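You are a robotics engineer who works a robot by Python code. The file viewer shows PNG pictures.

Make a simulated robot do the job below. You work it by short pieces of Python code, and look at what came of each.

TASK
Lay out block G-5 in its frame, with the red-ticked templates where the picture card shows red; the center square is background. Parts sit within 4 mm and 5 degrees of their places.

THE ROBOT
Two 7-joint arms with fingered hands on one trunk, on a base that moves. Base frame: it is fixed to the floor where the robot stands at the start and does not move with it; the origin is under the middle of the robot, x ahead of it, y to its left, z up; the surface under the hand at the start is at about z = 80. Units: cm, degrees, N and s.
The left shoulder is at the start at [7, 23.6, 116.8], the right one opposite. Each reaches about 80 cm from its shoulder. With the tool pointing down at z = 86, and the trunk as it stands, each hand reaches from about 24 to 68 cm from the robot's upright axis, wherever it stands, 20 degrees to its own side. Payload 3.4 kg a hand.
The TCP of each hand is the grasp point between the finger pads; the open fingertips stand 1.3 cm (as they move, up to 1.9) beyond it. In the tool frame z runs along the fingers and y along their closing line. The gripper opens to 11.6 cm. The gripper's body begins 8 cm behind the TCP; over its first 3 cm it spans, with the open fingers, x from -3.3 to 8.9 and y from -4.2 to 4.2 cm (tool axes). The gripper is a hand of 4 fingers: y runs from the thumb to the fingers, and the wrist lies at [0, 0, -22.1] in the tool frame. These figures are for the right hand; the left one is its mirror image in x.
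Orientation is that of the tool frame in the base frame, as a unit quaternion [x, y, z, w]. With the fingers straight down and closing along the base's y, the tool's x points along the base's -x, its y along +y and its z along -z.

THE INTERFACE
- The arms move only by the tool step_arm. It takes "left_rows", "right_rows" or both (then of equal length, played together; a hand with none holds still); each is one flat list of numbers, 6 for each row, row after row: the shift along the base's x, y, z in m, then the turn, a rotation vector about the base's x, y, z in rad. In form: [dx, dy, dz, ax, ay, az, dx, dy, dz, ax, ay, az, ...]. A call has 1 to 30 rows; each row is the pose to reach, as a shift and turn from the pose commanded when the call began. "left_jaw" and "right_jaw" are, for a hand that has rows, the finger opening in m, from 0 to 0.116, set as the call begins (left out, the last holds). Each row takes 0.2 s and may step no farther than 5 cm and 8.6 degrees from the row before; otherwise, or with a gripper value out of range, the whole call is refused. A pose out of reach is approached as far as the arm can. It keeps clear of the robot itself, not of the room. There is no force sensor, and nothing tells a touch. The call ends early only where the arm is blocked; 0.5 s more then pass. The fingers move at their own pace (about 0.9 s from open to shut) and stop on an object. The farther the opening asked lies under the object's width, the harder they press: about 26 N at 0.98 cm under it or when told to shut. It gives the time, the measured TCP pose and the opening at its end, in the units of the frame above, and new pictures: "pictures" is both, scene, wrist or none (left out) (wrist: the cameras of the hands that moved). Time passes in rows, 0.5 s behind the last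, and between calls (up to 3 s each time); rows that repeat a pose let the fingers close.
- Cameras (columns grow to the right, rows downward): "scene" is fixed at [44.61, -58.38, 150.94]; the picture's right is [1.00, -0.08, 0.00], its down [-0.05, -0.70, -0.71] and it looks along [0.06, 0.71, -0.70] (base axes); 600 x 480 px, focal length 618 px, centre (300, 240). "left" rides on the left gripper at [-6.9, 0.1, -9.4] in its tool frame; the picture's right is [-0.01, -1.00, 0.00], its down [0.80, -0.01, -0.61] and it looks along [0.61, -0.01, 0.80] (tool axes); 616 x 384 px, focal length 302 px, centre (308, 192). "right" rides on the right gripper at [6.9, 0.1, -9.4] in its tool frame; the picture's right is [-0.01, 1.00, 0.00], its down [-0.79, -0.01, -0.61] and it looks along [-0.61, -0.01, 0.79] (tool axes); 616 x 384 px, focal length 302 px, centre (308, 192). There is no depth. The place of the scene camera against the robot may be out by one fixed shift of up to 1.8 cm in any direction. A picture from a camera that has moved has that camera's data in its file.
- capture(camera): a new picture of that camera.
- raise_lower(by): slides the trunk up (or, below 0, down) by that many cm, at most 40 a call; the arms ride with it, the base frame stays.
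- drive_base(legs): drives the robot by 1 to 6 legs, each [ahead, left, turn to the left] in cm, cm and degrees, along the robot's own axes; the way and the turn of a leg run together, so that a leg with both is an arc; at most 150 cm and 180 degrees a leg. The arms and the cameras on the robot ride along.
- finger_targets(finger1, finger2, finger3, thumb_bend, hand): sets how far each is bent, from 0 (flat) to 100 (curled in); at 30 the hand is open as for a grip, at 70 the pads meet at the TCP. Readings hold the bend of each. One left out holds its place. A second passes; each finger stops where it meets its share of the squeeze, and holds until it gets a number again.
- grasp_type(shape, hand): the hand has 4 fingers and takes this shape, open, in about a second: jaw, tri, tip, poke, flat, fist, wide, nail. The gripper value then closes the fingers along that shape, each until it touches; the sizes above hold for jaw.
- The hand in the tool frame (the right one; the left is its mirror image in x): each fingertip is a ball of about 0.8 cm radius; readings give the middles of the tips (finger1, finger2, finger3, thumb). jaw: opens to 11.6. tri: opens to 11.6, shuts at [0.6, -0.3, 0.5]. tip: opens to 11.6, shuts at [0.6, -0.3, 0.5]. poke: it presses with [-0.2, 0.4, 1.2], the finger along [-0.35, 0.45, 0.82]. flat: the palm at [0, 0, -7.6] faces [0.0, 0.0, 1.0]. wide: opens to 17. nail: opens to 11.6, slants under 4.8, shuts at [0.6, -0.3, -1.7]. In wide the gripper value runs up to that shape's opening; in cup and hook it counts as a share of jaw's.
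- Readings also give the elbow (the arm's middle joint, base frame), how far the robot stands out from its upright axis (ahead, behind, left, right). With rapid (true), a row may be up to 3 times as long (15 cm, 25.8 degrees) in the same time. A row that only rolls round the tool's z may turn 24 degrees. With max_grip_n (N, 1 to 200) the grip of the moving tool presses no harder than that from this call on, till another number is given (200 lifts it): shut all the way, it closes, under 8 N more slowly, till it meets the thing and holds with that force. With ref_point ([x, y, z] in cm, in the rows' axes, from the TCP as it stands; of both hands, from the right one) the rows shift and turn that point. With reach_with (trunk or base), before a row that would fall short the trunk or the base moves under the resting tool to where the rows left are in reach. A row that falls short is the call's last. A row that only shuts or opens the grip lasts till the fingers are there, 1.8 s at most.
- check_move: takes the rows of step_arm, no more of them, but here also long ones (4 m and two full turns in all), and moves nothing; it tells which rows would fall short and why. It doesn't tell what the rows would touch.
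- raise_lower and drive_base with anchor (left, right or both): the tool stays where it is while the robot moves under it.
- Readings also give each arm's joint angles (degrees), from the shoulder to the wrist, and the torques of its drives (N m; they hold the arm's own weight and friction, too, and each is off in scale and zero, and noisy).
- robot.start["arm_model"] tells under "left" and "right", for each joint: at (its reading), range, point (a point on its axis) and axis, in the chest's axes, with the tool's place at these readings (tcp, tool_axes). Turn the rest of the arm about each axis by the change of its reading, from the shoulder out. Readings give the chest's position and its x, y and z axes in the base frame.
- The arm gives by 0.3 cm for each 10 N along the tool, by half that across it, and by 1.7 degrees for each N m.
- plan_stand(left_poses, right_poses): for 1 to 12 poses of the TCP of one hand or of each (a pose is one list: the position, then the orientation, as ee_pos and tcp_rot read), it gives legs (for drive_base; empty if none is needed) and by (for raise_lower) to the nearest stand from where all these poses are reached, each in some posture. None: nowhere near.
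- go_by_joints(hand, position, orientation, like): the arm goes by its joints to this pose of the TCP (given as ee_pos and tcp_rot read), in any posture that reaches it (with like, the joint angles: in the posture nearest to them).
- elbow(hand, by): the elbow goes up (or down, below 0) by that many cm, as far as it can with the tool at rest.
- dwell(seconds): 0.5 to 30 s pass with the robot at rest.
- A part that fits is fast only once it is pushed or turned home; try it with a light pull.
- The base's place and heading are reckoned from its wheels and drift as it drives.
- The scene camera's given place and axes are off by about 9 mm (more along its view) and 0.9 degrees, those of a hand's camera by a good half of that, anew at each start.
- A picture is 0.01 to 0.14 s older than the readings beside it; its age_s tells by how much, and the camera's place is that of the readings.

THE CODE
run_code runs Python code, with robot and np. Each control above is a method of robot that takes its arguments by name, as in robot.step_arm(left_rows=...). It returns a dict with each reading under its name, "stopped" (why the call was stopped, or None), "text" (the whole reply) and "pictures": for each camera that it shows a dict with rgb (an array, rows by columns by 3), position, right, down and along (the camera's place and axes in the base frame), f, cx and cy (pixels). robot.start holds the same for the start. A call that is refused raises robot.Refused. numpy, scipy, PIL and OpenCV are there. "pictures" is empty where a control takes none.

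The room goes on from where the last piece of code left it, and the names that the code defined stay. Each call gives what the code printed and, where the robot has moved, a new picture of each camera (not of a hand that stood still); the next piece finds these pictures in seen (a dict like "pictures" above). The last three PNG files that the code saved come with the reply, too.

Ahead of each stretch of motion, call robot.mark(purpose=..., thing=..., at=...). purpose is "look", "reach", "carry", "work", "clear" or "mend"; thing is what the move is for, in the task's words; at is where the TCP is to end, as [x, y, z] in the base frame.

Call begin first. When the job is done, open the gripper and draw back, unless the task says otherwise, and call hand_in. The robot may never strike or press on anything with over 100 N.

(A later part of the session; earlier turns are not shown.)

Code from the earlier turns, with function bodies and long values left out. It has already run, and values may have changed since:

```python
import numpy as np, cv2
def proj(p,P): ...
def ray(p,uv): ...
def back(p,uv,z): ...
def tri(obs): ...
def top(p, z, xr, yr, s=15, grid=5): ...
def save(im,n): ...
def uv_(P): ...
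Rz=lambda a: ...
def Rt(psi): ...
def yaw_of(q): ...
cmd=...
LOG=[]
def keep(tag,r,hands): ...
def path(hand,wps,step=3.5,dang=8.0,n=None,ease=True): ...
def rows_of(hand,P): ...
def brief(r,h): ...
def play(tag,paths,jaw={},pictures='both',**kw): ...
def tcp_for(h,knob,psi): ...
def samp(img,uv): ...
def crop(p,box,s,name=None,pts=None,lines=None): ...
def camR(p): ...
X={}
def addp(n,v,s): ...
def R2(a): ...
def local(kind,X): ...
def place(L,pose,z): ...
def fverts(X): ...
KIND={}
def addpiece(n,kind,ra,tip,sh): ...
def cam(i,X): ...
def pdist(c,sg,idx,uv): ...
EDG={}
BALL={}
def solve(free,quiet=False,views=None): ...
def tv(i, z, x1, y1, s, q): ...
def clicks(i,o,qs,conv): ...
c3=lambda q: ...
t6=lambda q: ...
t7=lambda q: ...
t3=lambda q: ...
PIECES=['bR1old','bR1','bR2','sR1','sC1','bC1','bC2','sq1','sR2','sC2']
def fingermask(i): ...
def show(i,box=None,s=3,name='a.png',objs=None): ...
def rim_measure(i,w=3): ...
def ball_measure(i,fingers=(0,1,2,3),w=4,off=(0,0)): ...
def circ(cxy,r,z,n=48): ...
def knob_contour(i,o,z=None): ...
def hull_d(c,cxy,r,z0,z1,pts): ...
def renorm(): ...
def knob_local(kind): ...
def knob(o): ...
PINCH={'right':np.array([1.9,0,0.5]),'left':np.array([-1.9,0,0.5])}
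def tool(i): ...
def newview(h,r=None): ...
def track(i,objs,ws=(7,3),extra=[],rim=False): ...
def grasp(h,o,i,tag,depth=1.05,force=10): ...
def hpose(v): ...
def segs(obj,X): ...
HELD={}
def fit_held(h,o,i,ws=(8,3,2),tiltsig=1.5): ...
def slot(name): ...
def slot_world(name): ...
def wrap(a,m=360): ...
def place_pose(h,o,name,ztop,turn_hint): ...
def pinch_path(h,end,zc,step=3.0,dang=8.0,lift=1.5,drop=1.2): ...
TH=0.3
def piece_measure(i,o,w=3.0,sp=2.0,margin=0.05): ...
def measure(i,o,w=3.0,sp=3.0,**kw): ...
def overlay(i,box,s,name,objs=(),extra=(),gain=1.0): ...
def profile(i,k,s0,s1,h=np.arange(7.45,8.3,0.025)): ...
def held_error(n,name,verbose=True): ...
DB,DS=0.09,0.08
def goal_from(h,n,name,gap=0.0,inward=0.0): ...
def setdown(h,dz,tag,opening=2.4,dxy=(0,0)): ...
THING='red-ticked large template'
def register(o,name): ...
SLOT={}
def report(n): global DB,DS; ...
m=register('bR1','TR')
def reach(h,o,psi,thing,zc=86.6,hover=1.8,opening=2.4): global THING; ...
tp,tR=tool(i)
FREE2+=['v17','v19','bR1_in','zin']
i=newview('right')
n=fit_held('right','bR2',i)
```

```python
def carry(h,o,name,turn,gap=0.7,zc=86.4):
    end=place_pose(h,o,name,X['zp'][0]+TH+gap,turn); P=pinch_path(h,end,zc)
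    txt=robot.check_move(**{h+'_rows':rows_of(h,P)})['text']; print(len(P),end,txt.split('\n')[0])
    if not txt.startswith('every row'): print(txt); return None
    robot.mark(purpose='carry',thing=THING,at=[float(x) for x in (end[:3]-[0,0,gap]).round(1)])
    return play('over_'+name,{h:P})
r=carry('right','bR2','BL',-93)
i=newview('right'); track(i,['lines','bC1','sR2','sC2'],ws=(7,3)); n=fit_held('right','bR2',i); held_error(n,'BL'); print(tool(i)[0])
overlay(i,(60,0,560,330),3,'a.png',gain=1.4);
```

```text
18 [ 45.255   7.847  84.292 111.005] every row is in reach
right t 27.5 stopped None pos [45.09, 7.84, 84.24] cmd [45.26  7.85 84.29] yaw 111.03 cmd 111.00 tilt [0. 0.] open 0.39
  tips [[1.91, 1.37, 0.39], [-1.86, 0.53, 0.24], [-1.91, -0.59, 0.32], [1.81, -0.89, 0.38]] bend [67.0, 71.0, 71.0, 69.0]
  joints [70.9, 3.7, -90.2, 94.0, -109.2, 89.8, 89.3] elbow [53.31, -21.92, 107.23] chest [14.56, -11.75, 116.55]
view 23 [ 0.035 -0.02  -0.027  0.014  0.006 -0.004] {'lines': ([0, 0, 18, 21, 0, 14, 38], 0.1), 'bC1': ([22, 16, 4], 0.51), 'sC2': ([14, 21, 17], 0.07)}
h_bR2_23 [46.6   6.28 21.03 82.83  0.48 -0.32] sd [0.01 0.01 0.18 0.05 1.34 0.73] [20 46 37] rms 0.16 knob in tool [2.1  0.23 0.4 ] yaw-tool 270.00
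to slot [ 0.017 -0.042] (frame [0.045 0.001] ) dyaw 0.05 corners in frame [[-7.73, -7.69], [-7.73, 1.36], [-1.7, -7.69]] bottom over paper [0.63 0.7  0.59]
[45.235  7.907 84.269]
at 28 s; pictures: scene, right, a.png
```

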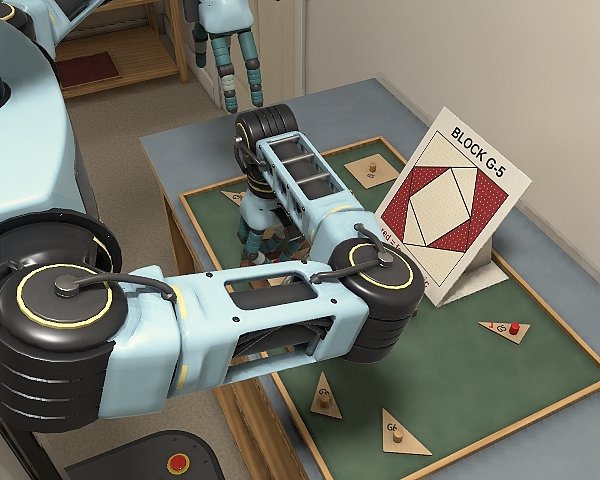

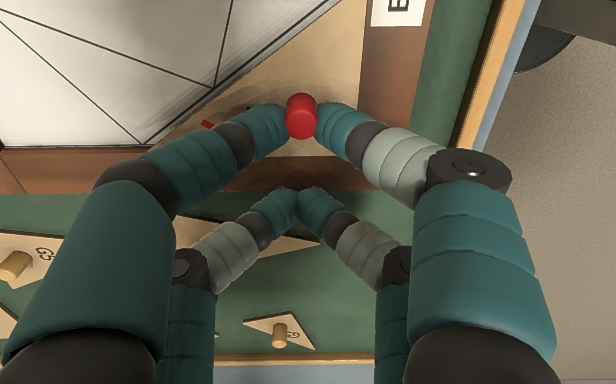

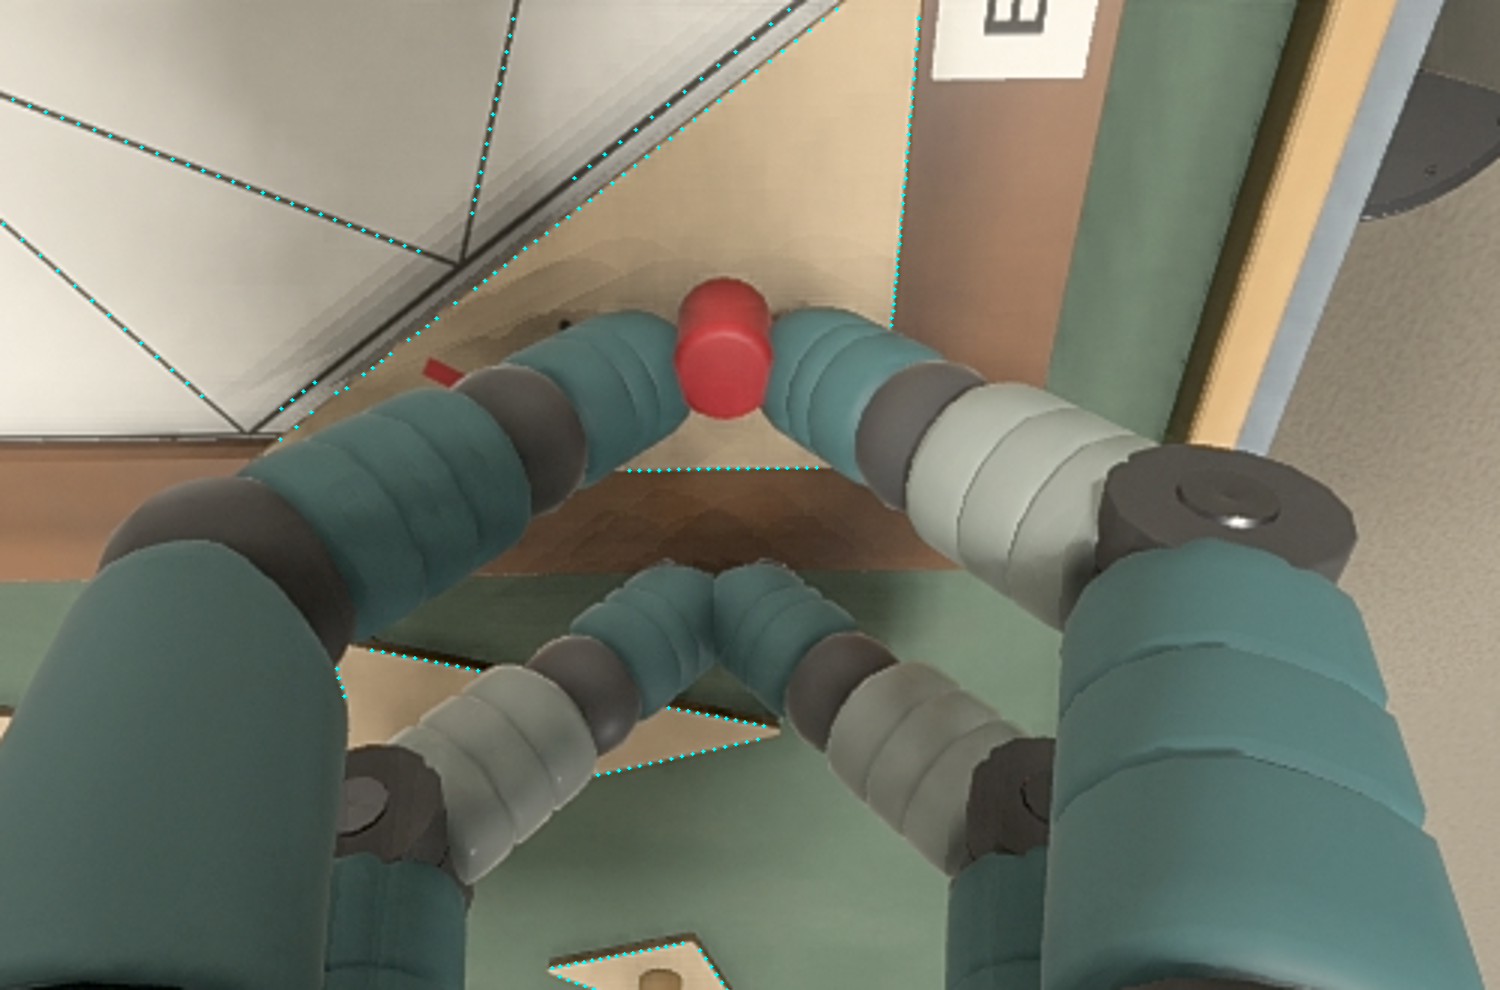

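```python
EDG.pop((23,'bC1'),None)
P=np.array([goal_from('right',n,'BL',0.3,0.1),goal_from('right',n,'BL',0.05,0.09),goal_from('right',n,'BL',-0.03,0.0)])
r=play('setBL',{'right':P})
i=newview('right'); track(i,['lines','sC2'],ws=(5,2.5)); n=fit_held('right','bR2',i,tiltsig=0.7); held_error(n,'BL'); print(tool(i)[0])
overlay(i,(100,0,460,200),5,'a.png',gain=1.4);
```

```text
right t 28.7 stopped None pos [45.27, 7.75, 83.65] cmd [45.27  7.8  83.63] yaw 111.19 cmd 111.05 tilt [ 0.09 -0.06] open 0.39
  tips [[1.91, 1.37, 0.39], [-1.86, 0.53, 0.24], [-1.91, -0.59, 0.32], [1.81, -0.89, 0.38]] bend [67.0, 71.0, 71.0, 69.0]
  joints [70.5, 3.8, -90.8, 93.8, -109.8, 89.2, 89.2] elbow [53.05, -21.84, 107.26] chest [14.59, -11.75, 116.55]
view 25 [ 0.06   0.016 -0.096 -0.103  0.025 -0.015] {'lines': ([0, 0, 15, 19, 0, 15, 36], 0.08), 'sC2': ([14, 22, 17], 0.08)}
h_bR2_25 [46.64  6.18 21.02 82.19  0.4  -0.22] sd [0.01 0.01 0.1  0.03 0.68 0.53] [20 54 37] rms 0.10 knob in tool [2.12 0.21 0.41] yaw-tool 269.93
to slot [-0.021  0.057] (frame [-0.061  0.   ] ) dyaw 0.06 corners in frame [[-7.63, -7.68], [-7.62, 1.36], [-1.59, -7.69]] bottom over paper [-0.01  0.05 -0.04]
[45.253  7.814 83.634]
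at 29 s; pictures: scene, right, a.png
```

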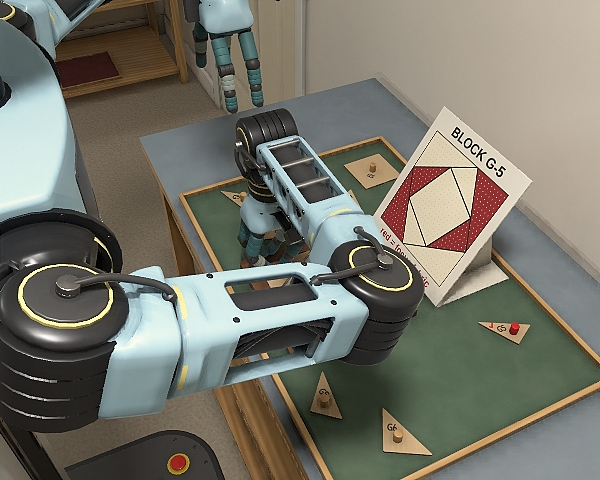

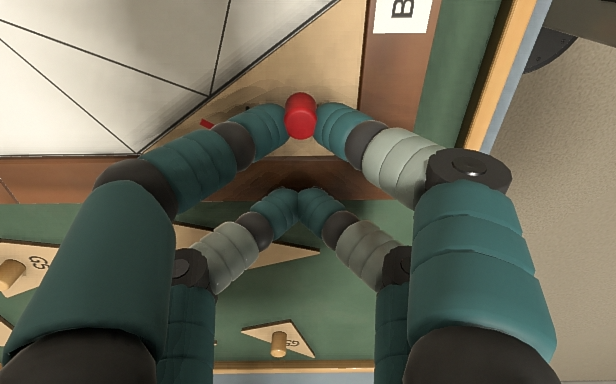

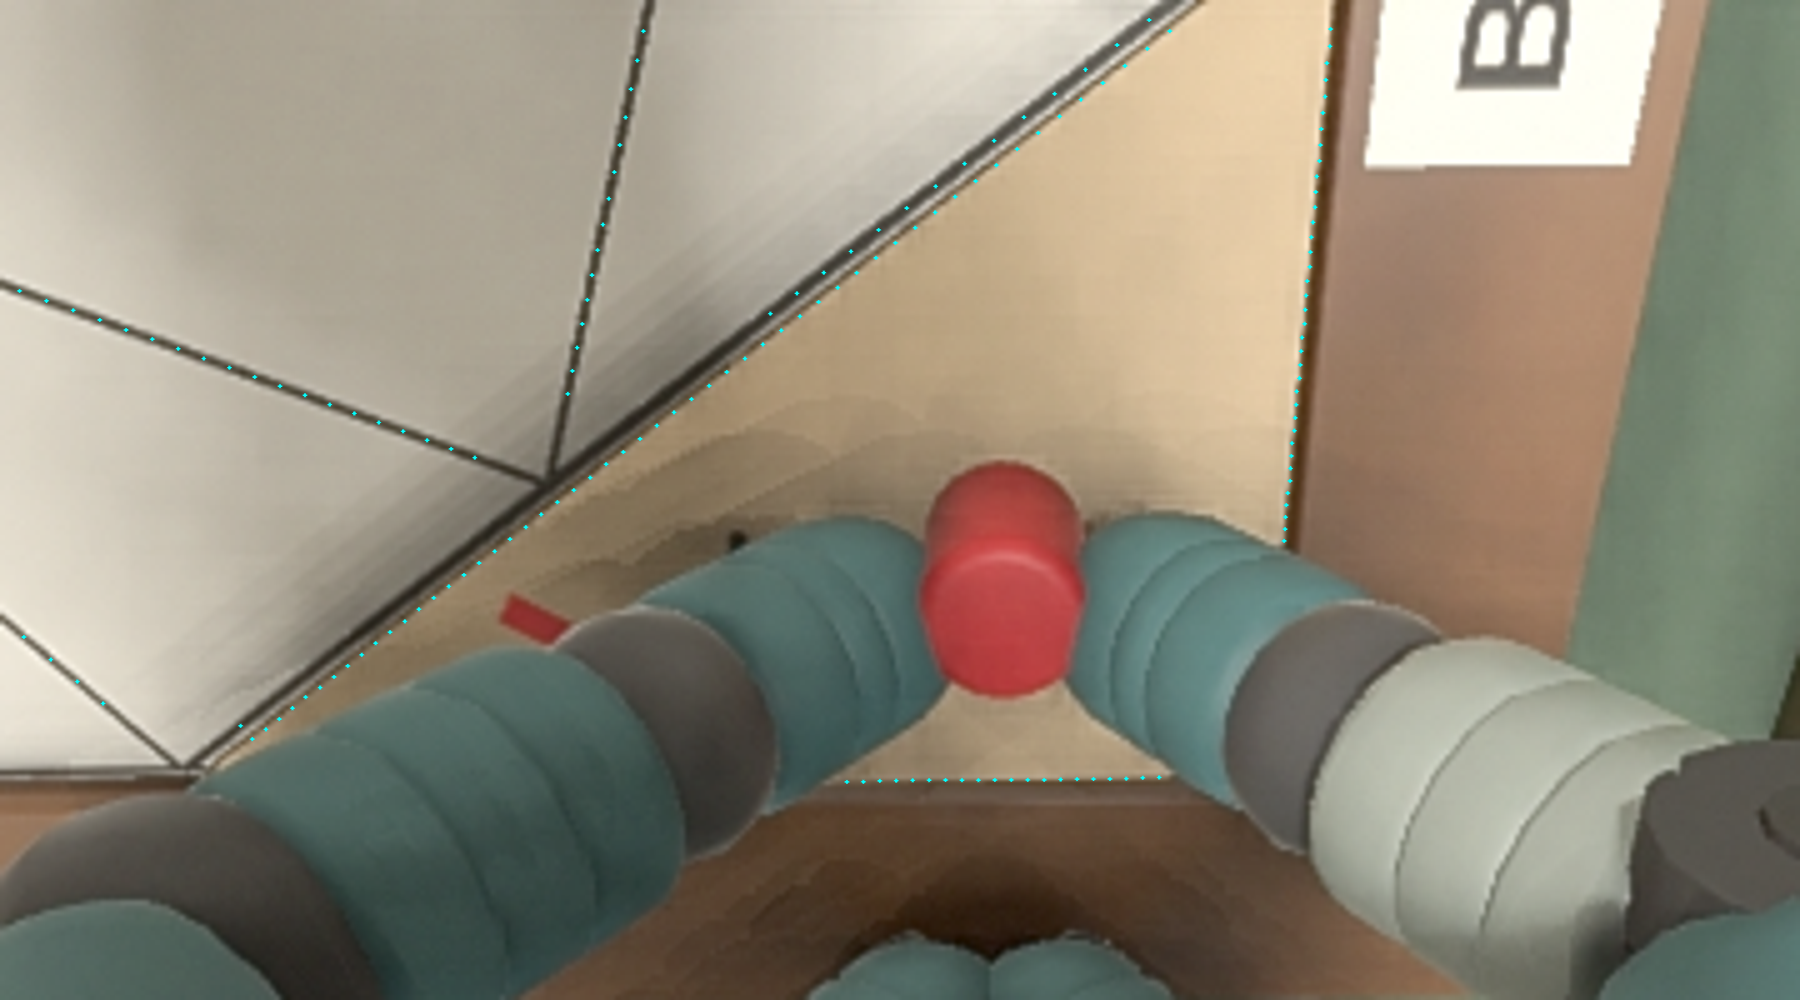

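```python
d,dy,kn=held_error(n,'BL',False)
r=setdown('right',0.001,'relBL',dxy=d*1.3)
i=newview('right'); track(i,['lines','sC2'],ws=(5,2.5))
m=register('bR2','BL')
for w in(4,2): measure(i,m,w); solve([m],quiet=True,views=[i])
report(m); HELD.pop('right'); print(np.sqrt(np.mean(pdist(cam(i,X),segs(m,X),*EDG[(i,m)])**2)))
overlay(i,(100,0,460,200),4,'a.png',gain=1.4);
```

```text
right t 29.3 stopped None pos [45.19, 7.85, 83.67] cmd [45.24  7.88 83.63] yaw 111.19 cmd 111.05 tilt [ 0.09 -0.06] open 0.39
  tips [[1.91, 1.37, 0.39], [-1.86, 0.53, 0.24], [-1.91, -0.59, 0.32], [1.81, -0.89, 0.38]] bend [67.0, 71.0, 71.0, 69.0]
  joints [70.5, 3.5, -90.8, 93.6, -109.7, 89.3, 89.3] elbow [53.02, -21.92, 107.32] chest [14.6, -11.75, 116.55]
right t 31.2 stopped None pos [45.24, 7.86, 83.71] cmd [45.24  7.88 83.63] yaw 111.19 cmd 111.05 tilt [0. 0.] open 2.46
  tips [[1.86, 2.01, 0.4], [-1.88, 1.97, 0.46], [-1.92, -1.98, 0.5], [1.81, -1.96, 0.49]] bend [62.0, 62.0, 62.0, 61.0]
  joints [70.5, 3.8, -90.8, 93.9, -109.7, 89.3, 89.3] elbow [53.1, -21.62, 106.99] chest [14.55, -11.75, 116.55]
view 27 [ 0.034 -0.007 -0.062 -0.091 -0.03  -0.014] {'lines': ([0, 0, 17, 19, 0, 16, 35], 0.1), 'sC2': ([14, 21, 17], 0.07)}
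bR2_in BL off nominal (frame axes) [-0.091 -0.067] deg 0.10 [[-7.68, -7.67], [-7.7, 1.38], [-1.65, -7.66]]
0.5401991819718089
at 31 s; pictures: scene, right, a.png
```

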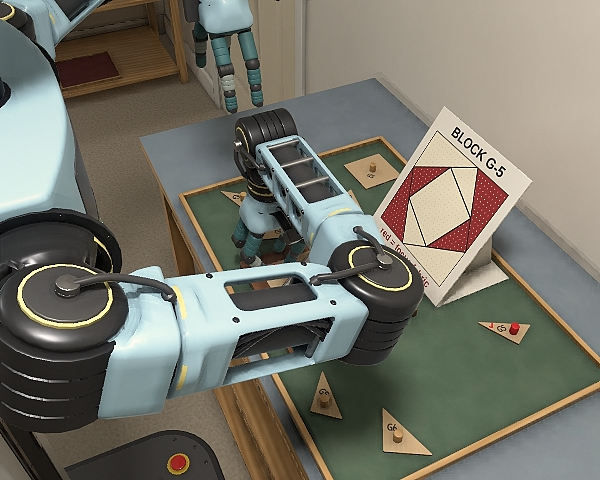

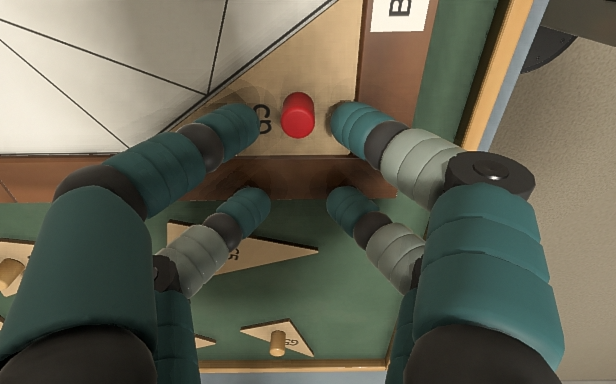

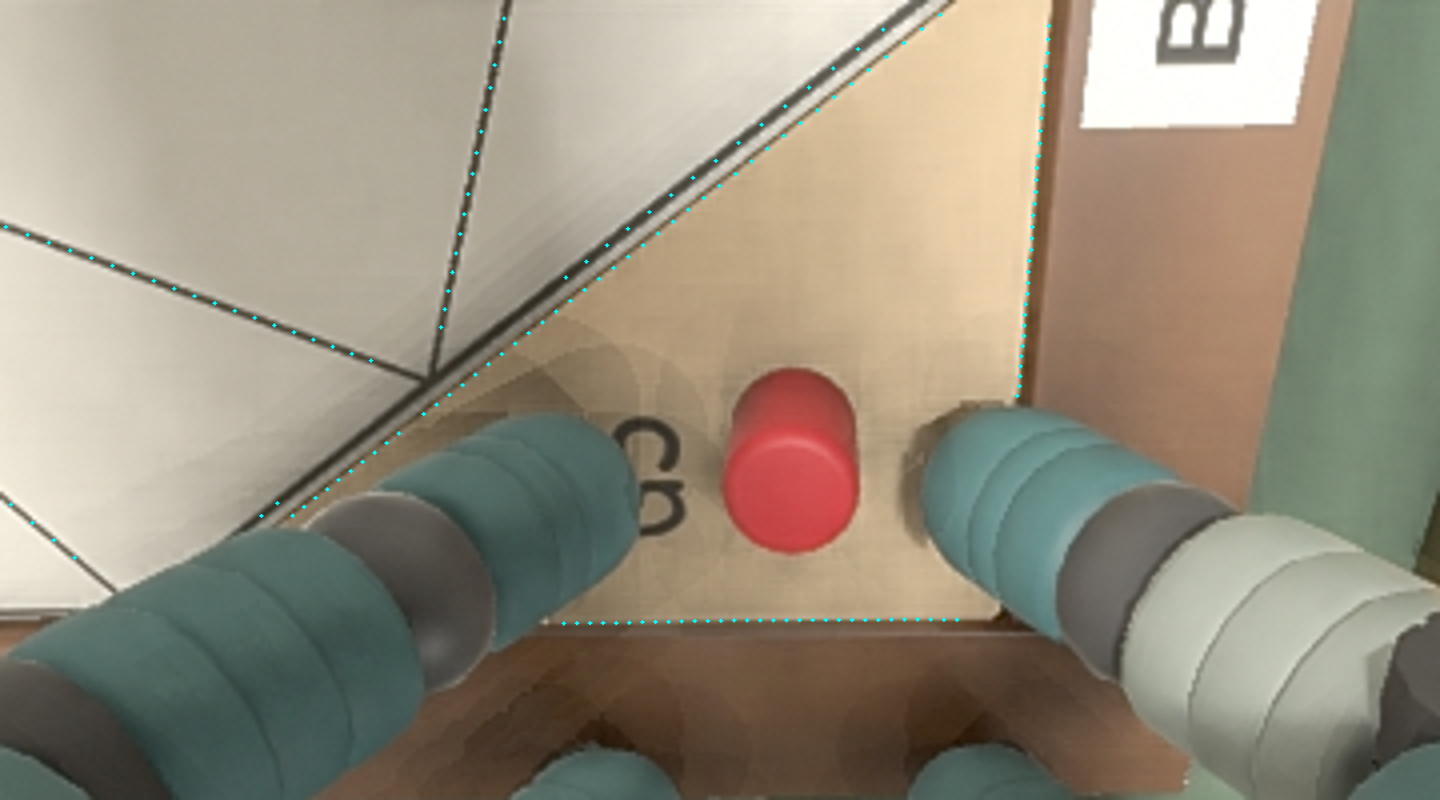

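```python
FREE2+=['v23','v27','bR2_in']; solve(FREE2,quiet=True)
for n_ in ('cam_right','zt','zp','zin','frame','big','small'): print(n_,X[n_])
report('bR1_in'); report('bR2_in')
def fr(P): P=np.asarray(P); f=X['frame']; return np.concatenate([(P[...,:2]-f[:2])@R2(f[2]),P[...,2:]],-1)
c0,c6,c1=cam(0,X),cam(6,X),cam(1,X)
br,_=tri([(c0,np.array((1311,918))/3),(c6,np.array((328.3,153.5))),(c1,np.array((1119,695))/3)]); tr_,e=tri([(c0,np.array((1597,543))/3),(c6,np.array((338.5,359.5)))])
print('card br',fr(br),'tr',fr(tr_),e)
bl=back(c0,np.array((1106,670))/3,br[2]); tl=back(c0,np.array((1332,319))/3,tr_[2]); print(fr(bl),fr(tl))
print('frame outer',[fr(back(c0,np.array(q)/3,X['zp'][0]+.3)).round(2) for q in((881,1076),(1251,930),(1055,677),(721,792))])
print('tray inner corners',[fr(back(c0,np.array((1141,415))/3,81.7)).round(1),fr(back(c1,np.array((470,405))/3,81.7)).round(1),fr(back(c1,np.array((873,918))/3,81.7)).round(1)], fr(back(cam(7,X),np.array((230,103)),81.7)).round(1))
for o in PIECES: print(o,fr(np.r_[knob(o),0])[:2],round(X[o][2],1))
print('G6',fr(back(c0,np.array((1194,1299))/3,82.5)))
```

```text
cam_right [-0.357  0.145  0.223  0.361  0.314  0.2  ]
zt [80.995]
zp [81.904]
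zin [82.118]
frame [ 53.015   2.625 -68.913]
big [9.042 6.038]
small [6.531 4.358]
bR1_in TR off nominal (frame axes) [-0.048  0.039] deg -0.43 [[7.56, 7.62], [7.49, -1.42], [1.52, 7.66]]
bR2_in BL off nominal (frame axes) [-0.107 -0.081] deg 0.01 [[-7.7, -7.68], [-7.7, 1.37], [-1.66, -7.68]]
card br [ 9.979 13.465 81.061] tr [  9.98   24.872 101.122] [array([-0. ,  0.2]), array([0.2, 0.2])]
[-10.184  13.532  81.061] [ -9.989  24.816 101.122]
frame outer [array([ 9.87, -9.96, 82.2 ]), array([ 9.95,  9.89, 82.2 ]), array([-9.88,  9.99, 82.2 ]), array([-9.7 , -9.99, 82.2 ])]
tray inner corners [array([-29.9,  27.5,  81.7]), array([ 29.9, -12.9,  81.7]), array([29.7, 26.5, 81.7])] [-30.  -12.4  81.7]
bR1old [17.848  0.042] 115.9
bR1 [20.331  1.792] 116.9
bR2 [22.431  9.762] 113.9
sR1 [18.552 20.808] 138.2
sC1 [17.193 -9.003] 69.8
bC1 [-15.165   0.517] -175.5
bC2 [-15.973  12.486] -169.0
sq1 [-22.463  21.49 ] 23.5
sR2 [-26.031   5.04 ] -47.6
sC2 [-24.933  -3.353] 128.9
G6 [25.449 -3.092 82.5  ]
at 31 s; pictures: none, as the robot has not moved
```

```python
measure(17,'bR1_in',w=6); solve(['bR1_in'],quiet=True); measure(17,'bR1_in',w=2.5); solve(FREE2,quiet=True); report('bR1_in'); print(X['zin'],X['zp'],X['zt'])
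TH=0.25
def hand_spheres(h,yt):
    Sx=[]
    for x in(1.9,-1.9):
        for s in(1,-1):
            ch=np.array([(x,s*yt,0.45,0.82),(x,s*(yt+0.8),-1.4,0.9),(x,s*(yt+2.5),-3.8,1.25),(x,s*3.3,-8.5,1.35)])
            for a,b in zip(ch[:-1],ch[1:]): Sx+=[a+(b-a)*t for t in np.linspace(0,1,5)]
    sx=1 if h=='right' else -1
    Sx+=[(sx*x,y,z,1.5) for x in(-1.8,1,4,7.4) for y in(-2.7,0,2.7) for z in(-9.5,-12)]+[(0,0,z,5.0) for z in(-16,-19,-22)]
    return np.array(Sx)
KNOBS={o:o for o in('sR1','sC1','bC1','bC2','sq1','sR2','sC2','bR1_in','bR2_in')}
def clearance(h,tcp,psi,skip=(),yt=2.05,more=()):
    Sx=hand_spheres(h,yt); W=tcp+Rt(psi).apply(Sx[:,:3]); rad=Sx[:,3]; F=fr(W); out={}
    def box(q,lo,hi): return np.linalg.norm(np.maximum(np.maximum(np.array(lo)-q,q-np.array(hi)),0),axis=1)
    out['frame']=(box(F,(-10,-10,80),(10,10,82.22))-rad).min()
    e=np.array([0,11.35,20.06]); L=np.linalg.norm(e); e/=L; nn=np.array([0,e[2],-e[1]]); q=F-[0,13.5,81.06]
    out['card']=(box(np.c_[q[:,0],q@e,q@nn],(-10.2,0,-.1),(10.1,L,.3))-rad).min()
    out['stand']=(box(F,(-10.2,13.5,80),(10.1,26,81.2))-rad).min()
    out['tray']=min((box(F,lo,hi)-rad).min() for lo,hi in(((-31,-14,80),(-29.8,28,81.9)),((29.8,-14,80),(31,28,81.9)),((-31,-14,80),(31,-12.5,81.9)),((-31,26.6,80),(31,28,81.9))))
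    ks=[(o,knob(o),X['zin'][0] if o.endswith('_in') else X['zt'][0]) for o in KNOBS if o not in skip]+[(s,slot_world(s)[0],X['zin'][0]) for s in more]+[('G6',X['frame'][:2]+R2(X['frame'][2])@[25.45,-3.1],81.0)]
    for o,k,z in ks:
        out[o]=(np.hypot(np.maximum(np.linalg.norm(W[:,:2]-k,axis=1)-0.6,0),np.maximum(W[:,2]-z-1.5,0))-rad).min()
    return out
def scan(h,o=None,name=None,more=(),rng=range(-60,230,10)):
    s=[]
    for psi in rng:
        k=np.r_[knob(o),X['zt'][0]+1.05] if o else np.r_[slot_world(name)[0],X['zin'][0]+1.05]
        c=clearance(h,tcp_for(h,k,psi),psi,skip=(o,),more=more)
        if name: c.pop('frame')
        m=min(c,key=c.get); s.append('%d:%.1f%s'%(psi,c[m],m[:3] if c[m]<1.5 else ''))
    print(h,o or name,' '.join(s))
for o in('bC1','bC2','sR2','sC2','sq1'): scan('left',o)
for o in('sR1','sC1'): scan('right',o,rng=range(0,230,10))
scan('left',name='TL');scan('left',name='BR')
for s in 'RB': scan('right',name=s,more=['TL','BR']+[x for x in 'RBLT' if x!=s],rng=range(20,230,10))
for s in 'LT': scan('left',name=s,more=['TL','BR']+[x for x in 'RBLT' if x!=s])
scan('left',name='C',more=['TL','BR','R','B','L','T'])
```

```text
bR1_in TR off nominal (frame axes) [0.075 0.078] deg -0.11 [[7.67, 7.66], [7.65, -1.36], [1.64, 7.67]]
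[82.152] [81.889] [80.975]
left bC1 -60:4.0 -50:3.6 -40:3.2 -30:2.8 -20:2.5 -10:2.3 0:2.1 10:2.0 20:1.9 30:1.4fra 40:0.9fra 50:0.6fra 60:0.2fra 70:0.0fra 80:-0.0fra 90:0.0fra 100:0.2fra 110:0.5fra 120:0.3fra 130:0.1fra 140:-0.0fra 150:0.0fra 160:0.2fra 170:0.5fra 180:0.8fra 190:1.3fra 200:1.9 210:2.0 220:2.1
left bC2 -60:1.7 -50:1.3car -40:1.4car -30:2.0 -20:1.9 -10:1.9 0:1.4car 10:1.3car 20:1.8 30:1.8 40:1.3car 50:1.1car 60:1.2car 70:1.3car 80:0.5car 90:-0.2car 100:-0.1car 110:0.6car 120:1.2fra 130:1.4fra 140:1.1car 150:0.8car 160:0.7car 170:0.5car 180:0.2car 190:-0.2car 200:-0.1car 210:0.6car 220:1.3car
left sR2 -60:-0.6tra -50:-0.6tra -40:-0.6tra -30:-0.6tra -20:-0.6tra -10:-0.6tra 0:-0.3tra 10:0.2tra 20:0.8tra 30:0.8tra 40:0.9tra 50:1.1tra 60:1.3tra 70:1.5 80:1.9 90:2.2 100:2.6 110:2.9 120:2.6 130:2.3 140:1.9 150:1.6 160:1.3tra 170:1.1tra 180:1.0tra 190:0.9tra 200:0.8tra 210:0.3tra 220:-0.2tra
left sC2 -60:0.0tra -50:-0.2tra -40:-0.2tra -30:-0.2tra -20:0.0tra -10:0.3tra 0:0.7tra 10:1.2tra 20:1.7 30:1.8 40:1.9 50:2.1 60:2.3 70:2.6 80:2.9 90:3.3 100:3.6 110:3.9 120:3.7 130:3.4 140:3.0 150:2.7 160:2.4 170:2.1 180:2.0 190:1.8 200:1.8 210:1.3tra 220:0.8tra
left sq1 -60:2.1 -50:2.2 -40:2.2 -30:2.2 -20:2.3 -10:2.6 0:2.9 10:3.3 20:3.7 30:3.8 40:3.6 50:3.2 60:2.9 70:2.6 80:2.4 90:2.2 100:2.1 110:2.0 120:1.5 130:1.0tra 140:0.6tra 150:0.3tra 160:0.1tra 170:0.0tra 180:0.0tra 190:0.2tra 200:0.5tra 210:0.3tra 220:0.1tra
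right sR1 0:0.7tra 10:0.9tra 20:1.2tra 30:0.9tra 40:0.7tra 50:0.7tra 60:0.7tra 70:0.9tra 80:1.2tra 90:1.6 100:1.8 110:1.9 120:2.0 130:2.2 140:2.4 150:2.3 160:2.1 170:2.0 180:2.0 190:2.1 200:2.6 210:3.3 220:3.4
right sC1 0:1.9 10:2.3 20:2.6 30:2.4 40:2.0 50:1.7 60:1.3tra 70:1.1tra 80:0.9tra 90:0.7tra 100:0.6tra 110:0.6tra 120:0.1tra 130:-0.4tra 140:-0.6tra 150:-0.6tra 160:-0.6tra 170:-0.6tra 180:-0.6tra 190:-0.6tra 200:-0.6tra 210:-0.6tra 220:-0.6tra
left TL -60:4.8 -50:5.0 -40:4.9 -30:4.8 -20:4.8 -10:5.0 0:5.2 10:5.2 20:5.5 30:5.8 40:5.4 50:4.9 60:4.8 70:4.8 80:4.9 90:5.0 100:4.8 110:4.8 120:4.3 130:3.9 140:3.7 150:3.6 160:3.4 170:3.3 180:3.3 190:3.5 200:3.7 210:3.5 220:3.3
left BR -60:3.7 -50:3.2 -40:2.7 -30:2.4 -20:2.2 -10:2.1 0:2.1 10:2.3 20:2.5 30:2.3 40:2.2 50:2.1 60:2.2 70:2.4 80:2.7 90:3.1 100:3.5 110:4.1 120:4.2 130:4.3 140:4.4 150:4.6 160:4.8 170:5.0 180:5.3 190:5.7 200:5.9 210:5.8 220:5.4
right R 20:2.0 30:1.6 40:1.1bR1 50:0.8bR1 60:0.9bR1 70:1.2bR1 80:1.3BR 90:1.0BR 100:0.7BR 110:0.6BR 120:0.7BR 130:0.9BR 140:0.8BR 150:0.1BR 160:-0.6BR 170:-0.8BR 180:-0.8BR 190:-0.1BR 200:0.6BR 210:0.1BR 220:-0.7BR
right B 20:0.6bR2 30:0.7bR2 40:0.9bR2 50:0.8bR2 60:0.1bR2 70:-0.6bR2 80:-0.8bR2 90:-0.8bR2 100:-0.1bR2 110:0.6bR2 120:0.1bR2 130:-0.7bR2 140:-0.8bR2 150:-0.8bR2 160:-0.0bR2 170:0.6bR2 180:1.0bR2 190:0.7bR2 200:0.6bR2 210:0.7bR2 220:0.9bR2
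left L -60:0.7TL -50:0.9TL -40:1.2TL -30:1.3bR2 -20:0.9bR2 -10:0.8bR2 0:1.0bR2 10:1.5bR2 20:2.1 30:1.6 40:1.1bR2 50:0.8bR2 60:0.9bR2 70:1.2bR2 80:1.3TL 90:1.0TL 100:0.7TL 110:0.6TL 120:0.7TL 130:0.9TL 140:0.8TL 150:0.1TL 160:-0.6TL 170:-0.8TL 180:-0.8TL 190:-0.1TL 200:0.6TL 210:0.1TL 220:-0.7TL
left T -60:1.6 -50:1.1TL -40:0.8TL -30:0.9TL -20:1.2TL -10:1.3bR1 0:1.0bR1 10:0.7bR1 20:0.6bR1 30:0.7bR1 40:0.9bR1 50:0.8bR1 60:0.1bR1 70:-0.6bR1 80:-0.8bR1 90:-0.8bR1 100:-0.1bR1 110:0.6bR1 120:0.1bR1 130:-0.7bR1 140:-0.8bR1 150:-0.8bR1 160:-0.0bR1 170:0.7bR1 180:1.0bR1 190:0.7bR1 200:0.6bR1 210:0.7bR1 220:0.9bR1
left C -60:0.1L -50:-0.2L -40:0.0L -30:0.0B -20:-0.2B -10:0.1B 0:0.7B 10:1.3B 20:0.6B 30:0.1B 40:-0.2B 50:0.0B 60:0.0R 70:-0.2R 80:0.1R 90:0.7R 100:1.3R 110:0.6R 120:0.1R 130:-0.2R 140:0.0R 150:0.0T 160:-0.2T 170:0.1T 180:0.7T 190:1.3T 200:0.6T 210:0.1T 220:-0.2T
at 31 s; pictures: none, as the robot has not moved
```

```python
THING='plain large template'
tL=tcp_for('left',[*knob('bC1'),X['zt'][0]+1.05+2.3],15)
tR_=tcp_for('right',[*knob('sR1'),X['zt'][0]+1.05+5.5],78)
PR=pinch_path('right',np.r_[tR_,78],88.0,lift=2.5,step=3.5)
# keep the right hand's way in front of the card
pin=np.array([p[:3]+Rt(p[3]).apply(PINCH['right']) for p in PR]); s=np.clip(np.linalg.norm(pin[:,:2]-pin[0,:2],axis=1)/np.linalg.norm(pin[-1,:2]-pin[0,:2]),0,1)
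PR[:,:2]+=np.outer(np.sin(np.pi*s)*5.0,R2(X['frame'][2])@np.array([0.74,-0.67]))
PL=path('left',[np.r_[tL+[0,0,5],15],np.r_[tL,15]],step=2.6)
PL=np.vstack([np.tile(np.r_[cmd['left'][0],cmd['left'][1]],(len(PR)-len(PL),1)),PL])
print(len(PR),len(PL)); print([round(clearance('right',p[:3],p[3])['card'],1) for p in PR]); print(np.linalg.norm(np.diff(PR[:,:3],axis=0),axis=1))
print([round(float(np.linalg.norm(a[:2]-b[:2])),1) for a,b in zip(PR,PL)])
txt=robot.check_move(right_rows=rows_of('right',PR),left_rows=rows_of('left',PL))['text']; print(txt)
```

```text
15 15
[np.float64(14.6), np.float64(15.1), np.float64(16.0), np.float64(15.7), np.float64(14.2), np.float64(12.7), np.float64(11.1), np.float64(9.2), np.float64(7.1), np.float64(4.9), np.float64(2.9), np.float64(2.1), np.float64(1.7), np.float64(1.6), np.float64(1.5)]
[1.2   1.8   1.961 3.585 3.53  3.454 3.383 3.341 3.343 3.389 3.464 3.543 3.602 1.812]
[13.2, 13.2, 13.2, 14.8, 17.8, 20.3, 22.8, 25.1, 27.2, 29.2, 31.1, 33.0, 35.4, 38.3, 39.8]
every row is in reach
left fingertips at the last pose, as now bent (base frame): [[46.2, 23.3, 84.4], [42.6, 22.3, 84.4], [46.0, 9.5, 84.4], [49.6, 10.5, 84.4]]
right fingertips at the last pose, as now bent (base frame): [[77.1, -6.9, 87.7], [77.9, -3.2, 87.6], [81.8, -4.0, 87.6], [81.0, -7.6, 87.6]]
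at 31 s; pictures: scene
```

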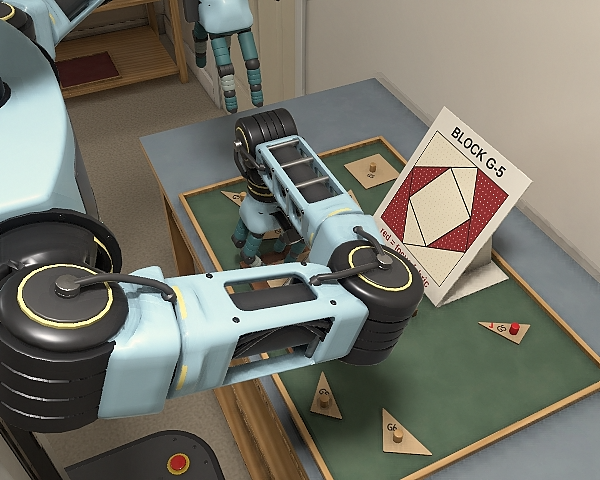

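```python
PR[:,:2]+=np.outer(s*1.0,R2(X['frame'][2])@np.array([1,0]))
robot.mark(purpose='reach',thing=THING,at=[float(x) for x in (tL-[0,0,2.3]).round(1)])
robot.grasp_type(shape='tip',hand='left')
r=play('pre_bC1',{'right':PR,'left':PL},jaw={'left':2.4})
iR=newview('right'); track(iR,['sR1'],ws=(7,3))
i=newview('left'); print(X['cam_left'])
overlay(i,(0,0,616,384),3,'a.png',objs=['bC1','lines','sC2']);
```

```text
right t 36.4 stopped None pos [79.95, -6.21, 88.08] cmd [79.83 -6.25 88.02] yaw 78.23 cmd 78.00 tilt [-0.03 -0.32] open 2.46
  tips [[1.86, 2.01, 0.4], [-1.88, 1.97, 0.46], [-1.92, -1.98, 0.5], [1.81, -1.96, 0.49]] bend [62.0, 62.0, 62.0, 61.0]
  joints [80.9, 10.9, -79.8, 33.6, -102.2, 87.3, 54.1] elbow [55.23, -24.53, 112.38] chest [14.78, -11.78, 116.34]
left t 36.4 stopped None pos [46.07, 16.48, 84.92] cmd [46.19 16.47 84.82] yaw 15.06 cmd 15.00 tilt [ 0.14 -0.21] open 2.48
  tips [[-1.92, 2.04, 0.48], [1.83, 1.99, 0.39], [1.89, -1.96, 0.44], [-1.85, -1.99, 0.43]] bend [62.0, 62.0, 62.0, 61.0]
  joints [67.9, 50.6, -83.1, 119.2, -107.2, 87.6, -26.9] elbow [23.58, 37.12, 109.22] chest [14.78, -11.78, 116.34]
view 29 [ 0.012  0.021 -0.018 -0.037 -0.008  0.097] {'sR1': ([39, 30, 26], 0.11)}
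[ 0.149 -0.102 -0.152  0.447  0.208 -0.134]
at 36 s; pictures: scene, right, left, a.png
```

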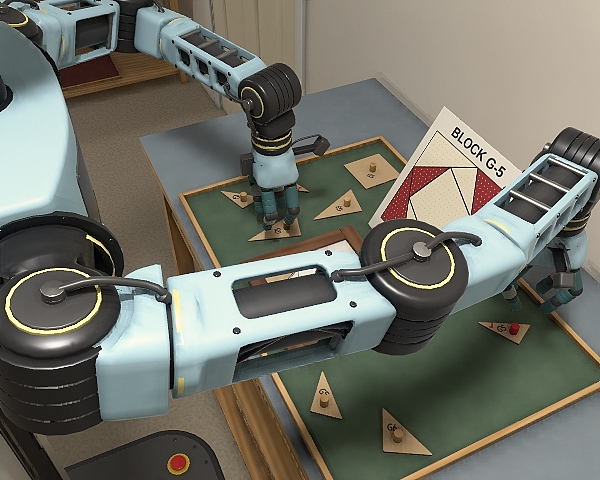

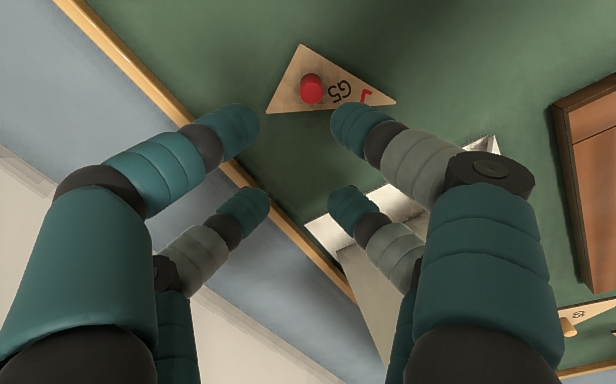

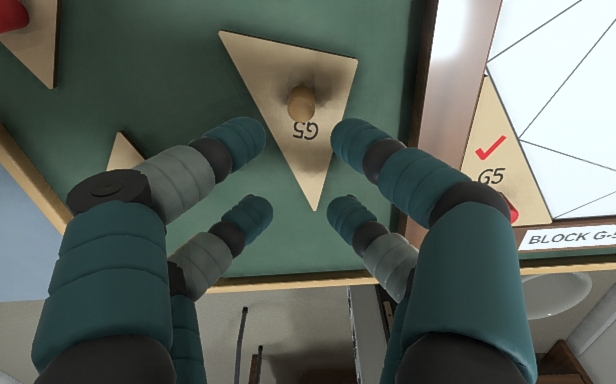

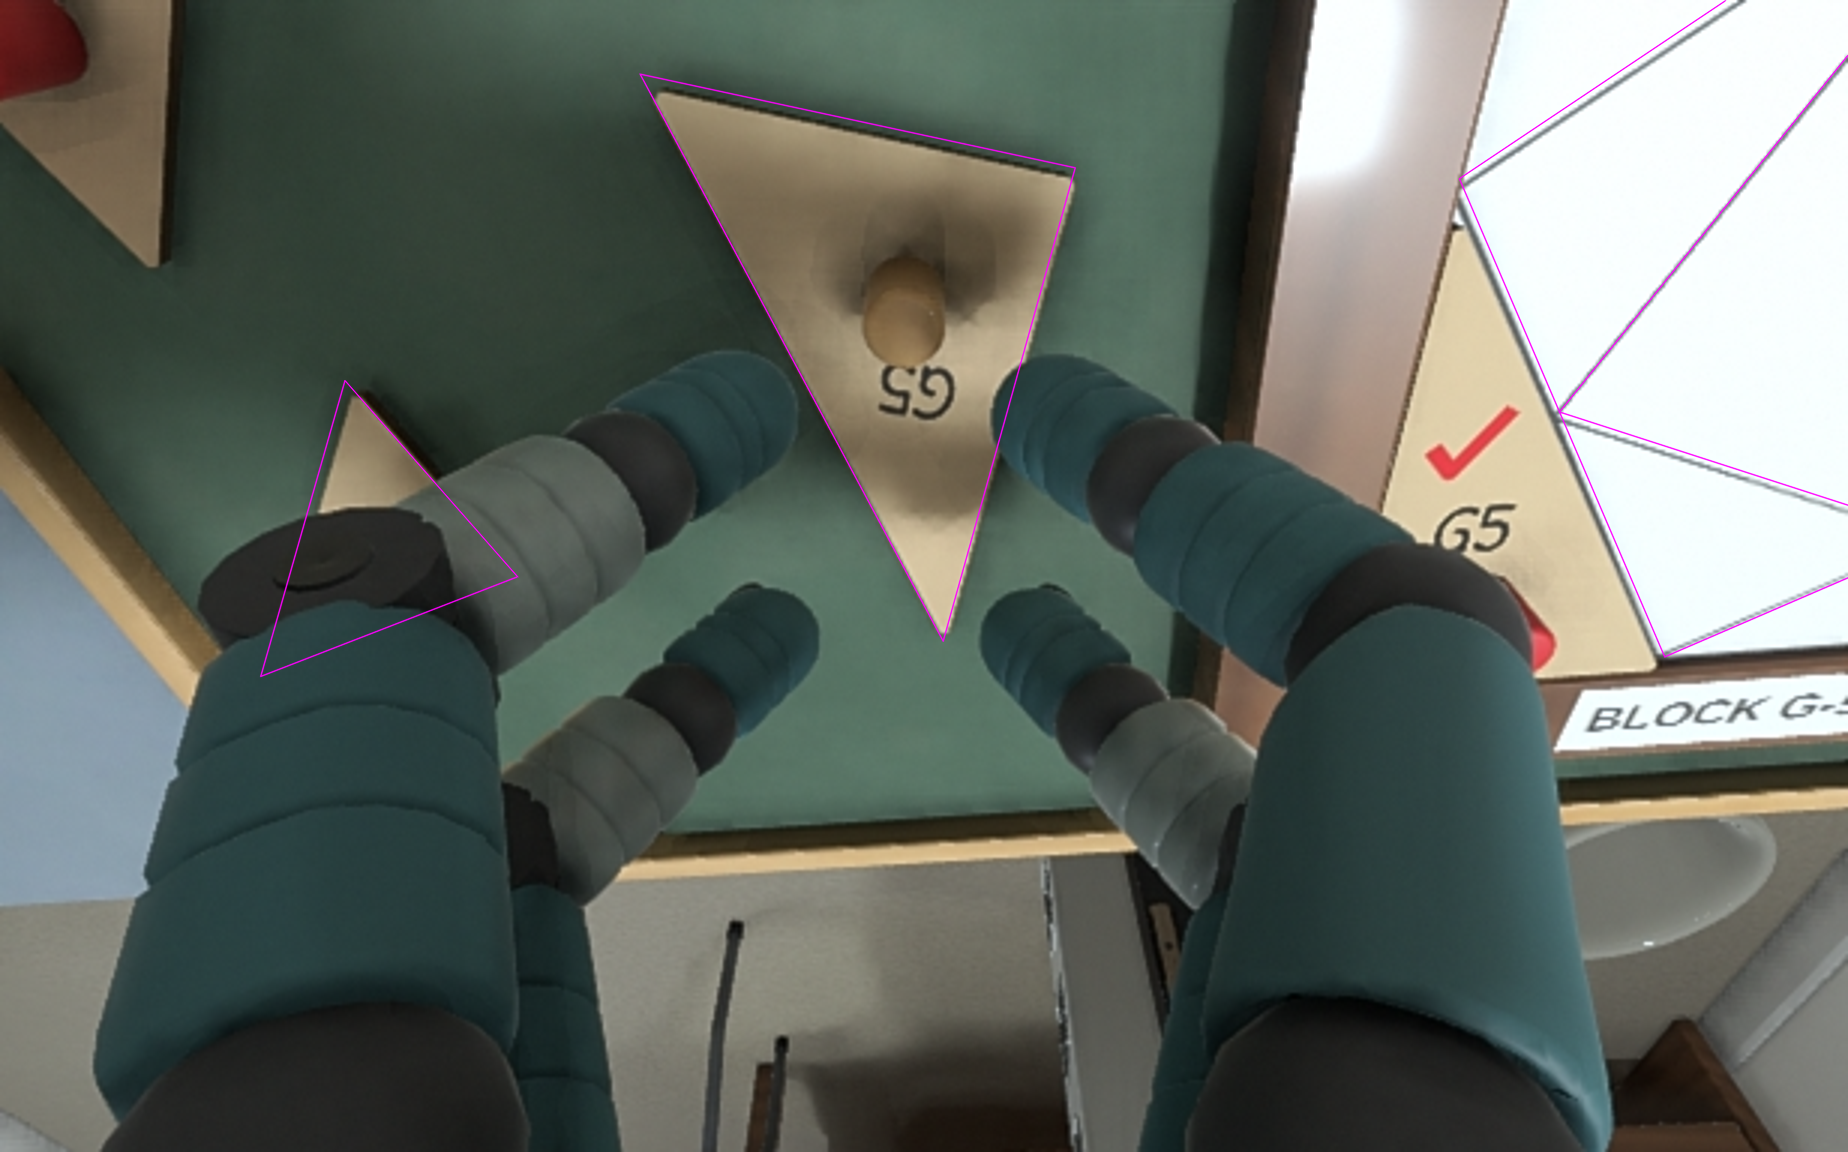

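```python
import inspect
src_pm='''
def piece_measure(i,o,w=3.0,sp=2.0,margin=0.05):
    c=cam(i,X); sg=segs(o,X); img=LOG[i]['rgb'].astype(float); Hh,Ww=img.shape[:2]
    idx=[];out=[]; ts=np.arange(-w-2.5,w+2.51,0.25); cen=sg[:,0].mean(0); lo=1.08 if LOG[i]['cam']!='left' else 1.025
    for k,(A,B) in enumerate(sg):
        if min((A-c['position'])@c['along'],(B-c['position'])@c['along'])<1: continue
        a,b=proj(c,A),proj(c,B); L=np.linalg.norm(b-a); n=int(min(L/sp,60))
        if n<2: continue
        q=proj(c,A+np.linspace(margin,1-margin,n)[:,None]*(B-A)); d=(b-a)/L; nr=np.array([-d[1],d[0]])
        if (proj(c,(A+B)/2+0.02*(cen-(A+B)/2))-proj(c,(A+B)/2))@nr>0: nr=-nr
        for qq in q:
            if not(3<qq[0]<Ww-3 and 3<qq[1]<Hh-3): continue
            pr=np.mean([samp(img,qq+ts[:,None]*nr+j*d) for j in(-1,0,1)],0)
            g=np.zeros(len(ts)); g[3:-3]=np.linalg.norm(pr[6:]-pr[:-6],axis=1); g[:9]=0; g[-9:]=0
            pk=[j for j in range(10,len(ts)-10) if g[j]>=g[j-1] and g[j]>g[j+1] and g[j]>max(14,0.3*g.max())]
            for j in pk:
                ins=pr[j-8]; ou=pr[j+8]
                if not(lo<ins[0]/(ins[1]+1e-3)<1.5 and 1.14<ins[1]/(ins[2]+1e-3)<1.9 and ins[0]>45): continue
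                if ou[1]>ou[0]*1.15 and ou[2]>ou[1]*0.93: break
                if ou[0]>2.2*ou[1]+10: break
                ww=np.clip(g[j-4:j+5]-0.6*g[j],0,None); idx.append(k); out.append(qq+(ww*ts[j-4:j+5]).sum()/ww.sum()*nr); break
    idx=np.array(idx,int); out=np.array(out).reshape(-1,2); km=np.zeros(len(idx),bool)
    if len(idx):
        dd=pdist(c,sg,idx,out)
        for k in set(idx):
            m=np.where(idx==k)[0]
            if len(m)<4: continue
            s=out[m]@(proj(c,sg[k,1])-proj(c,sg[k,0])); s=(s-s.mean())/(np.ptp(s)+1e-9); best=None
            for a_ in range(len(m)):
                for b_ in range(a_+1,len(m)):
                    if abs(s[a_]-s[b_])<0.15: continue
                    inl=np.abs(dd[m][a_]+(dd[m][b_]-dd[m][a_])*(s-s[a_])/(s[b_]-s[a_])-dd[m])<0.5
                    if best is None or inl.sum()>best.sum(): best=inl
            if best is not None and best.sum()>=5: km[m]=best
    EDG[(i,o)]=(idx[km],out[km]); return EDG[(i,o)]
'''
exec(src_pm)
track(i,['bC1','lines'],ws=(7,3),extra=['cam_left'])
for o in('sR2','sC2'): measure(i,o,w=5)
BALL[i]=ball_measure(i); solve(['cam_left','v%d'%i],quiet=True,views=[i,7]); BALL[i]=ball_measure(i)
FREE2+=['v%d'%i,'v%d'%iR]; solve(FREE2,quiet=True)
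for n_ in ('cam_left','cam_right','zt','zp','frame','bC1','v%d'%i): print(n_,X[n_])
tp,tR=tool(i); print(tp,cmd['left'],'knob top in tool',tR.inv().apply(np.r_[knob('bC1'),X['zt'][0]+1.5]-tp))
c=cam(i,X)
crop(LOG[i],(200,20,420,240),6,'a.png',pts=[((255,255,0),BALL[i][1]),((0,255,255),EDG[(i,'bC1')][1])],lines=[((255,255,255),proj(c,circ(knob('bC1'),.6,X['zt'][0]+z))) for z in(0,1.47)]+[((255,0,255),proj(c,sg)) for sg in segs('bC1',X)]);
```

```text
view 30 [ 0.001  0.018 -0.002  0.007 -0.007  0.006] {'bC1': ([30, 40, 40], 0.06), 'lines': ([0, 10, 40, 11, 0, 31, 26], 0.12)}
cam_left [-0.395 -0.025 -0.095  0.373 -0.083 -0.32 ]
cam_right [-0.365  0.218  0.233  0.347  0.287  0.253]
zt [80.943]
zp [81.853]
frame [ 53.007   2.633 -68.881]
bC1 [  47.128   16.802 -175.512]
v30 [-0.048  0.045 -0.026 -0.035 -0.012  0.034]
[45.991 16.431 84.931] [array([46.192, 16.475, 84.825]), 15.0] knob top in tool [-2.102 -0.001  2.49 ]
at 36 s; pictures: a.png
```

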